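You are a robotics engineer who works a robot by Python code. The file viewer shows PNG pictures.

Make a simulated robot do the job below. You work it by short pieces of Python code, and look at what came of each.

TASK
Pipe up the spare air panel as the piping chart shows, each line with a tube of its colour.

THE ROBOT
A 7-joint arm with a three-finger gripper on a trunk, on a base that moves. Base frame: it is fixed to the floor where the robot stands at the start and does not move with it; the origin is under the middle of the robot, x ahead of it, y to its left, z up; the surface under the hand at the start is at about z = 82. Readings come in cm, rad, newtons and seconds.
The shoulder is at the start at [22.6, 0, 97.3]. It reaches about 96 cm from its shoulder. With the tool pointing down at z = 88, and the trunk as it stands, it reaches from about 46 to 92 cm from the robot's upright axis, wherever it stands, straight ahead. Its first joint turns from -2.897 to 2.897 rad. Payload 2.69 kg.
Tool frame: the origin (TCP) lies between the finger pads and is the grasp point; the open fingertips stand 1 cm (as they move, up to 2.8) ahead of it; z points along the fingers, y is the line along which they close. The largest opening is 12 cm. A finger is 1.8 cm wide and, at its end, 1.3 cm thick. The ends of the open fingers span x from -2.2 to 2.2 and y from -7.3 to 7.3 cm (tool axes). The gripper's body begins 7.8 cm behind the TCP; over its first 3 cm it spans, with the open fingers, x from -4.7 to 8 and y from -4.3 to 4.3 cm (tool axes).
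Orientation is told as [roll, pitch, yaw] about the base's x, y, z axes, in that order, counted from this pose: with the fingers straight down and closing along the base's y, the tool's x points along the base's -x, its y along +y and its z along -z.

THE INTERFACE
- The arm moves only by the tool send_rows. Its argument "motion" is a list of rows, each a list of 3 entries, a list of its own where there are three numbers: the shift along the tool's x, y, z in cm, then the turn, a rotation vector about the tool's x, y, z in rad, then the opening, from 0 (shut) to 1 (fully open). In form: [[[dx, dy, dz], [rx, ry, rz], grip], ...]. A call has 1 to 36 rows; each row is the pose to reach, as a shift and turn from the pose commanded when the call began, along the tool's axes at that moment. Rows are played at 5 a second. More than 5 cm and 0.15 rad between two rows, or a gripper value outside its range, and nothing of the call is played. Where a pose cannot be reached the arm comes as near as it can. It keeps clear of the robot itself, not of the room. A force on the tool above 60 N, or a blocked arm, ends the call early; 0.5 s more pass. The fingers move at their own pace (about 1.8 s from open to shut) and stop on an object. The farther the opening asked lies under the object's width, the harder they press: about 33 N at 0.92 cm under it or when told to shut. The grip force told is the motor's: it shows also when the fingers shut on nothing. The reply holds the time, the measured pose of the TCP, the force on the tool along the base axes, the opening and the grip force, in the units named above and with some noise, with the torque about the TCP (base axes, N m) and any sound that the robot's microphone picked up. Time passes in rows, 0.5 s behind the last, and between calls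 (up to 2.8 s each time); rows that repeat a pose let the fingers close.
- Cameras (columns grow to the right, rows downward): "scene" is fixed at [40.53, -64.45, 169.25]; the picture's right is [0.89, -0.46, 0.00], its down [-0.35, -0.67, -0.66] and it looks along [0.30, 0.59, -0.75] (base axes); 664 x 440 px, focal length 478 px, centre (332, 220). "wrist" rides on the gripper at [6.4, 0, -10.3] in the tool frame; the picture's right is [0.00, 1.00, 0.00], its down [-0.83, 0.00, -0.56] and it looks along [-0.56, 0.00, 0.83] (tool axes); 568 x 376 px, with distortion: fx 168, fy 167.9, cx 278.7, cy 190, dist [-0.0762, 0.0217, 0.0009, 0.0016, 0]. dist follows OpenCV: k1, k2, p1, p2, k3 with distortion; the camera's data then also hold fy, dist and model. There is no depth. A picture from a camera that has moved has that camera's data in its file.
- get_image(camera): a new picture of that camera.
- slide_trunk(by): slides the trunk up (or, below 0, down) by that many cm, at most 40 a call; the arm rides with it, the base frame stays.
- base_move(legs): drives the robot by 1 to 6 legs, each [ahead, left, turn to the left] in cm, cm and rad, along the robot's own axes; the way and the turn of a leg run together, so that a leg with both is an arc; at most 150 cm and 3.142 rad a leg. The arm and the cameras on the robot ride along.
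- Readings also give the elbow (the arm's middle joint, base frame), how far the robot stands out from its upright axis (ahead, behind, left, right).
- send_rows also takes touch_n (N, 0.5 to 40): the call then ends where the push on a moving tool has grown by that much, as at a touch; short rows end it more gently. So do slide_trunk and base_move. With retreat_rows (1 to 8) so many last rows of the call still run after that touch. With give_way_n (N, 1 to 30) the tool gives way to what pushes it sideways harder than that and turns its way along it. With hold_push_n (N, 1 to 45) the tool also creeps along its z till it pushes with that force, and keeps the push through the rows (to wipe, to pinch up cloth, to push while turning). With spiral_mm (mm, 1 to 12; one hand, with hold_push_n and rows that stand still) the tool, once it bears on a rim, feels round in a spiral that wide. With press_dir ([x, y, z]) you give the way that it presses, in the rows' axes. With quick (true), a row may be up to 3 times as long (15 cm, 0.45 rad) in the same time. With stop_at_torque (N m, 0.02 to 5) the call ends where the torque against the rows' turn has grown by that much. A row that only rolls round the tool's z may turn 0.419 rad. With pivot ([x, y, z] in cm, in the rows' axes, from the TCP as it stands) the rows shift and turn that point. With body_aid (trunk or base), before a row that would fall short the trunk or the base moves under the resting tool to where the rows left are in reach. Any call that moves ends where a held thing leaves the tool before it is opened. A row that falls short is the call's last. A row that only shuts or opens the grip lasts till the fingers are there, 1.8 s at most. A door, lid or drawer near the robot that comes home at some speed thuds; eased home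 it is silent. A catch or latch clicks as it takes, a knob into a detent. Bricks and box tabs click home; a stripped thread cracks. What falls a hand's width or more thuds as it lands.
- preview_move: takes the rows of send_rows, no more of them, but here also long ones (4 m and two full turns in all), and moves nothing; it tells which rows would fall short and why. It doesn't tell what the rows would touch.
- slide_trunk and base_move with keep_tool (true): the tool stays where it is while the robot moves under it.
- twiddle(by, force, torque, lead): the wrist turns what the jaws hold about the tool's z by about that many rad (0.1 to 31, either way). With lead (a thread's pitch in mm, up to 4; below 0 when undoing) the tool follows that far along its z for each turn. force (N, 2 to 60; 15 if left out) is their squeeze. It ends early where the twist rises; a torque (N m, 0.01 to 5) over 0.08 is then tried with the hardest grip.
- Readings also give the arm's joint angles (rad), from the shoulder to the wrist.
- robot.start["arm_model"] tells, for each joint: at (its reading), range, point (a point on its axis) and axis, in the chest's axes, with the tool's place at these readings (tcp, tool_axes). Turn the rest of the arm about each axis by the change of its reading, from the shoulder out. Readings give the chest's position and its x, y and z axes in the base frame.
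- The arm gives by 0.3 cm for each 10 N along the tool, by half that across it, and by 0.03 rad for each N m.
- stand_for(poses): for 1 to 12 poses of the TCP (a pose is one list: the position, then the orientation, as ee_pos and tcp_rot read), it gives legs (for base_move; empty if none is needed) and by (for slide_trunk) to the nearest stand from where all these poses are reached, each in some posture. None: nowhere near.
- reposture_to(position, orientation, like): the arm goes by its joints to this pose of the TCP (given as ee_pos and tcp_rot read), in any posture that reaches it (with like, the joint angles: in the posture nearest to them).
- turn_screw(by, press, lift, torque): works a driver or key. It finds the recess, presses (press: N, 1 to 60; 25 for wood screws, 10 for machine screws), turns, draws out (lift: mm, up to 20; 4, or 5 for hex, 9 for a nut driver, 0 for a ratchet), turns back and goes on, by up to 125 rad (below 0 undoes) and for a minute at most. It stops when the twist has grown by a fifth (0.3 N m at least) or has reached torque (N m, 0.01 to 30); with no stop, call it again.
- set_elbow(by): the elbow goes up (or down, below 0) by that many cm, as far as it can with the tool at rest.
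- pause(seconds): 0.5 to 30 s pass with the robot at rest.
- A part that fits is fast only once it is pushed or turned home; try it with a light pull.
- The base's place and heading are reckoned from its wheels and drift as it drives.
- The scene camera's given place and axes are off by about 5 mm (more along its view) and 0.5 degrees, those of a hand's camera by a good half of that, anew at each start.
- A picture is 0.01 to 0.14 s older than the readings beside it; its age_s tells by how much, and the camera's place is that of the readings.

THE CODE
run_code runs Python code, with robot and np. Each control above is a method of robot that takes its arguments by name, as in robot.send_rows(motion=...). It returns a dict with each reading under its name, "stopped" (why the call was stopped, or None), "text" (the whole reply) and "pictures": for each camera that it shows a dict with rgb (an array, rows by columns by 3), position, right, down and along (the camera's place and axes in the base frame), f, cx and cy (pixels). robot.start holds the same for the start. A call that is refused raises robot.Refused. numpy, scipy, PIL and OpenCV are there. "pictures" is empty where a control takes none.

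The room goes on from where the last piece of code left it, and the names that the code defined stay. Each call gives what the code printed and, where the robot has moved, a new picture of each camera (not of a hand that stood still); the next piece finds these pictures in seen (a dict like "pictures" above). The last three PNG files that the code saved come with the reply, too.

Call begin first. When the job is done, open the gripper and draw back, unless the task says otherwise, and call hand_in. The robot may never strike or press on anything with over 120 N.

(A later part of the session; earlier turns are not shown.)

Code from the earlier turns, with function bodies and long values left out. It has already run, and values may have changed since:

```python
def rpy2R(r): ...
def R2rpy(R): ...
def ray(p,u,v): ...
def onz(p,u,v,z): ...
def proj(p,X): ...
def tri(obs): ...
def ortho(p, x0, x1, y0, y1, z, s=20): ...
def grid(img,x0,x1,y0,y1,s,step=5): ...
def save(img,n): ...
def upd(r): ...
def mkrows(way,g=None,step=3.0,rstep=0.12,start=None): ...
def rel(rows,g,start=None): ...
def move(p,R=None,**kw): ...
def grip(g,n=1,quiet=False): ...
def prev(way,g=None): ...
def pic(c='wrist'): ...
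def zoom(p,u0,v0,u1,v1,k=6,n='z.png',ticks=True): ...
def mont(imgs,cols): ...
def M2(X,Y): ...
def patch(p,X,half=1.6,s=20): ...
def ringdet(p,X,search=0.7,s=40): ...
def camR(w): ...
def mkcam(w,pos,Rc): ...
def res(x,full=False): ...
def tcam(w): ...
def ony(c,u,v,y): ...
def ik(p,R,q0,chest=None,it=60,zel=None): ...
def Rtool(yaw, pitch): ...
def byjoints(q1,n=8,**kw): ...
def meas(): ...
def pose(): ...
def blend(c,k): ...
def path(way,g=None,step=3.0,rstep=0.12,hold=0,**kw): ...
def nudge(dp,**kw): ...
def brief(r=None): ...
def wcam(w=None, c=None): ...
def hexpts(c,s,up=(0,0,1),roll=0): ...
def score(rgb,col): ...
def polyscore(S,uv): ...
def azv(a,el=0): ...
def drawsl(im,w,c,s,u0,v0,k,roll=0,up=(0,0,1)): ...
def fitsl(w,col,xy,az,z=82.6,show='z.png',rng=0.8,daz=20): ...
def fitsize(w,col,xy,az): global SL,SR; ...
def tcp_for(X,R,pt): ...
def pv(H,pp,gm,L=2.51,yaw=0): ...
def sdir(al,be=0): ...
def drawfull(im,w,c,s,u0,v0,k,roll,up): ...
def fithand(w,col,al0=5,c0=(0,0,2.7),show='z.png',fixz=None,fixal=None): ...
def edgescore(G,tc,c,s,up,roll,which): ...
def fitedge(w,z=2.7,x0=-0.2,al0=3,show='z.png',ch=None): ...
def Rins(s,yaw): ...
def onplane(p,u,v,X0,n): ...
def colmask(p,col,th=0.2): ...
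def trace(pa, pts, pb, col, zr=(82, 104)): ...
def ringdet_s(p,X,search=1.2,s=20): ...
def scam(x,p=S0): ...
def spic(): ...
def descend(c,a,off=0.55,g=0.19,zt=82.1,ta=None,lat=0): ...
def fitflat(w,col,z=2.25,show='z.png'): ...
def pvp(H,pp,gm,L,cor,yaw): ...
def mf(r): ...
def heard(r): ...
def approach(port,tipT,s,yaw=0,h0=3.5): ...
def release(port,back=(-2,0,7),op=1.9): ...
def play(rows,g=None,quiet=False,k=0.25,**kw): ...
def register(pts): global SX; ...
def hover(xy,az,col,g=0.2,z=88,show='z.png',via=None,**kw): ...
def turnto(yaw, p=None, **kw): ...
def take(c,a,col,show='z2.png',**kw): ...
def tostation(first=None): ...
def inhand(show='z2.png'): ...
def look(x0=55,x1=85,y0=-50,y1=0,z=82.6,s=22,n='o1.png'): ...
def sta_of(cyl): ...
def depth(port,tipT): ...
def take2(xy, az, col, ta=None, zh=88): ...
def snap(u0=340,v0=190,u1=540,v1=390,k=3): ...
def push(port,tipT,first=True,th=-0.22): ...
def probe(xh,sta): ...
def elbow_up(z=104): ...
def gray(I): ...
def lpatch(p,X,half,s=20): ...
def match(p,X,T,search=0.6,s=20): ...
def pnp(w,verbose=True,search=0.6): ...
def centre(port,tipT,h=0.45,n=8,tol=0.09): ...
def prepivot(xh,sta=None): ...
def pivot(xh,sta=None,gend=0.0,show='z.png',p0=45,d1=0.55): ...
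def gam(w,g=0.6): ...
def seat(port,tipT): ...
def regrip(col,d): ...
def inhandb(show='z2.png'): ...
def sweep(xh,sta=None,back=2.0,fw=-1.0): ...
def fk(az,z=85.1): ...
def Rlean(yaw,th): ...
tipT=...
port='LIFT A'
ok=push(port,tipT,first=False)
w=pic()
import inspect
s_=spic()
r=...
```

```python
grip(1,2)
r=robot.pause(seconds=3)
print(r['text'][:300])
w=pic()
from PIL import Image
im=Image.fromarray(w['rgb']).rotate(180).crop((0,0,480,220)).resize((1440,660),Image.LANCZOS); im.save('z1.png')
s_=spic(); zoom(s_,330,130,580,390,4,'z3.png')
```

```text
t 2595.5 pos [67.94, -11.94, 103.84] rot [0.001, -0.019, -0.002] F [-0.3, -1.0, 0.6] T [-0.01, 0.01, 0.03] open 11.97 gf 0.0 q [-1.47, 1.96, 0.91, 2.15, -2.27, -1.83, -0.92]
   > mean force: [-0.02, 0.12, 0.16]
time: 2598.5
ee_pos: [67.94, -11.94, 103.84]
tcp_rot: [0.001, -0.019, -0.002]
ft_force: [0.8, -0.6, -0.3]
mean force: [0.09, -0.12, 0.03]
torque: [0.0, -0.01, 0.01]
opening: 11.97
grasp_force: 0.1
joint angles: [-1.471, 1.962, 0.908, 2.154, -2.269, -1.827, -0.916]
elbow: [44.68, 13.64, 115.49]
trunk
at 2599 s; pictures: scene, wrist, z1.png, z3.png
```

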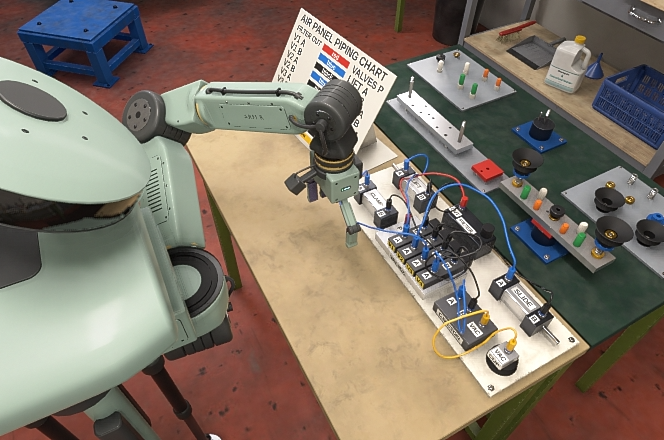

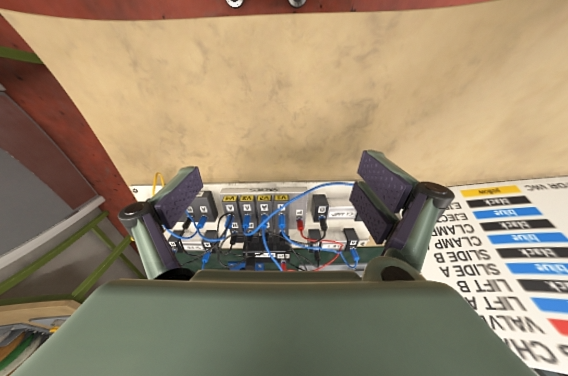

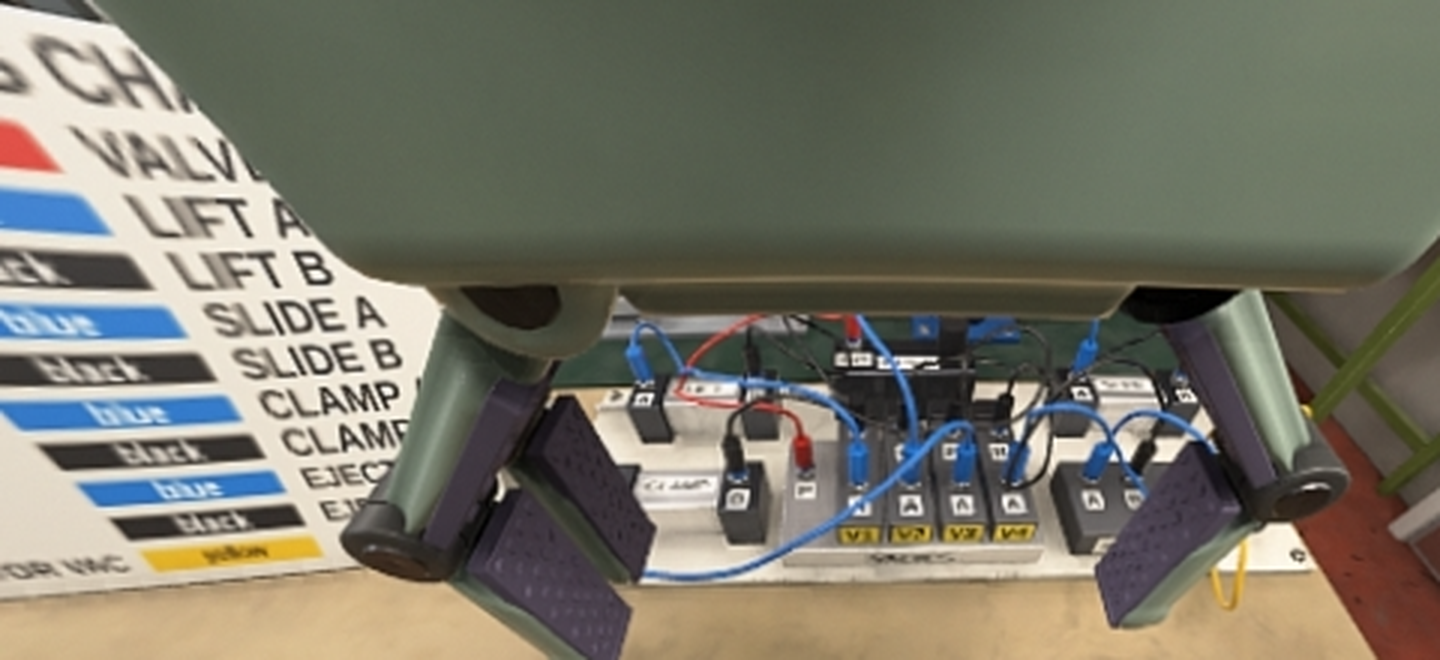

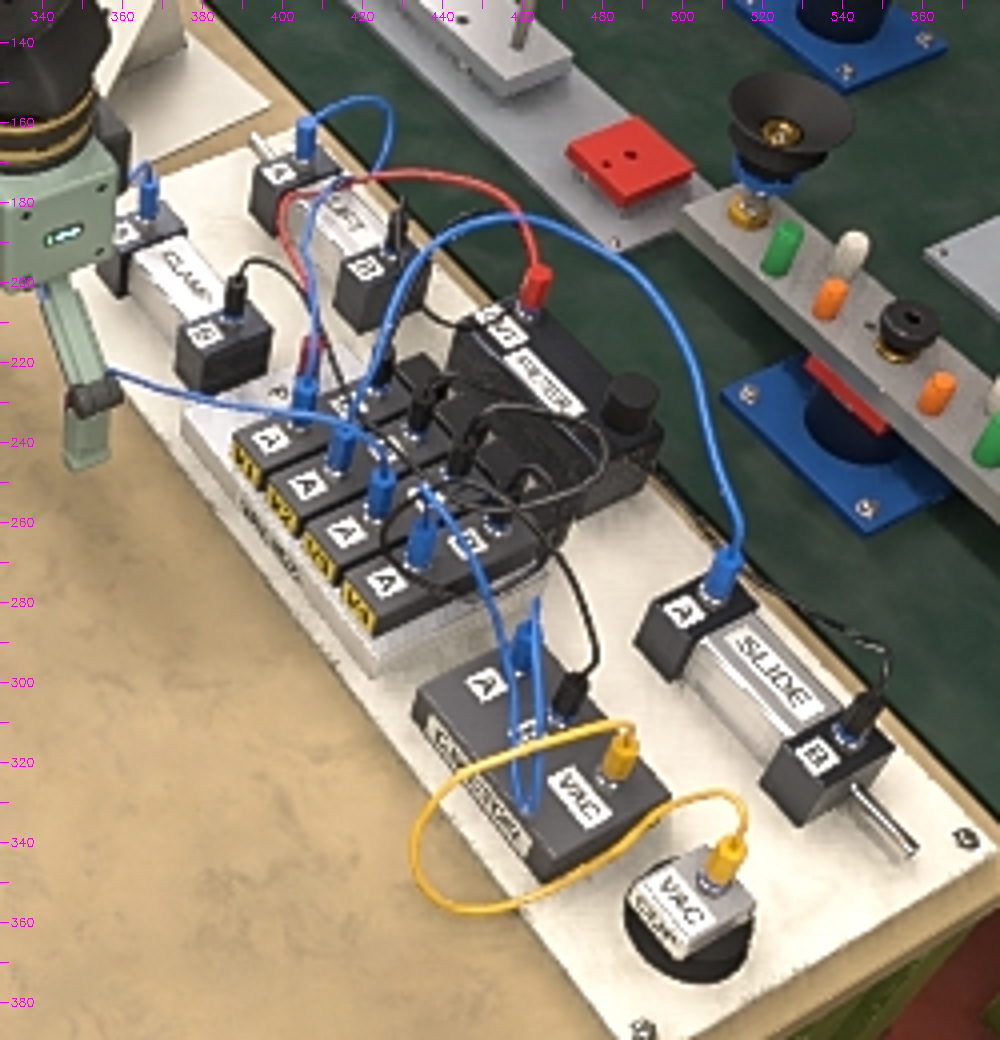

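Request:
hand_in()

```text
Handed in.
```

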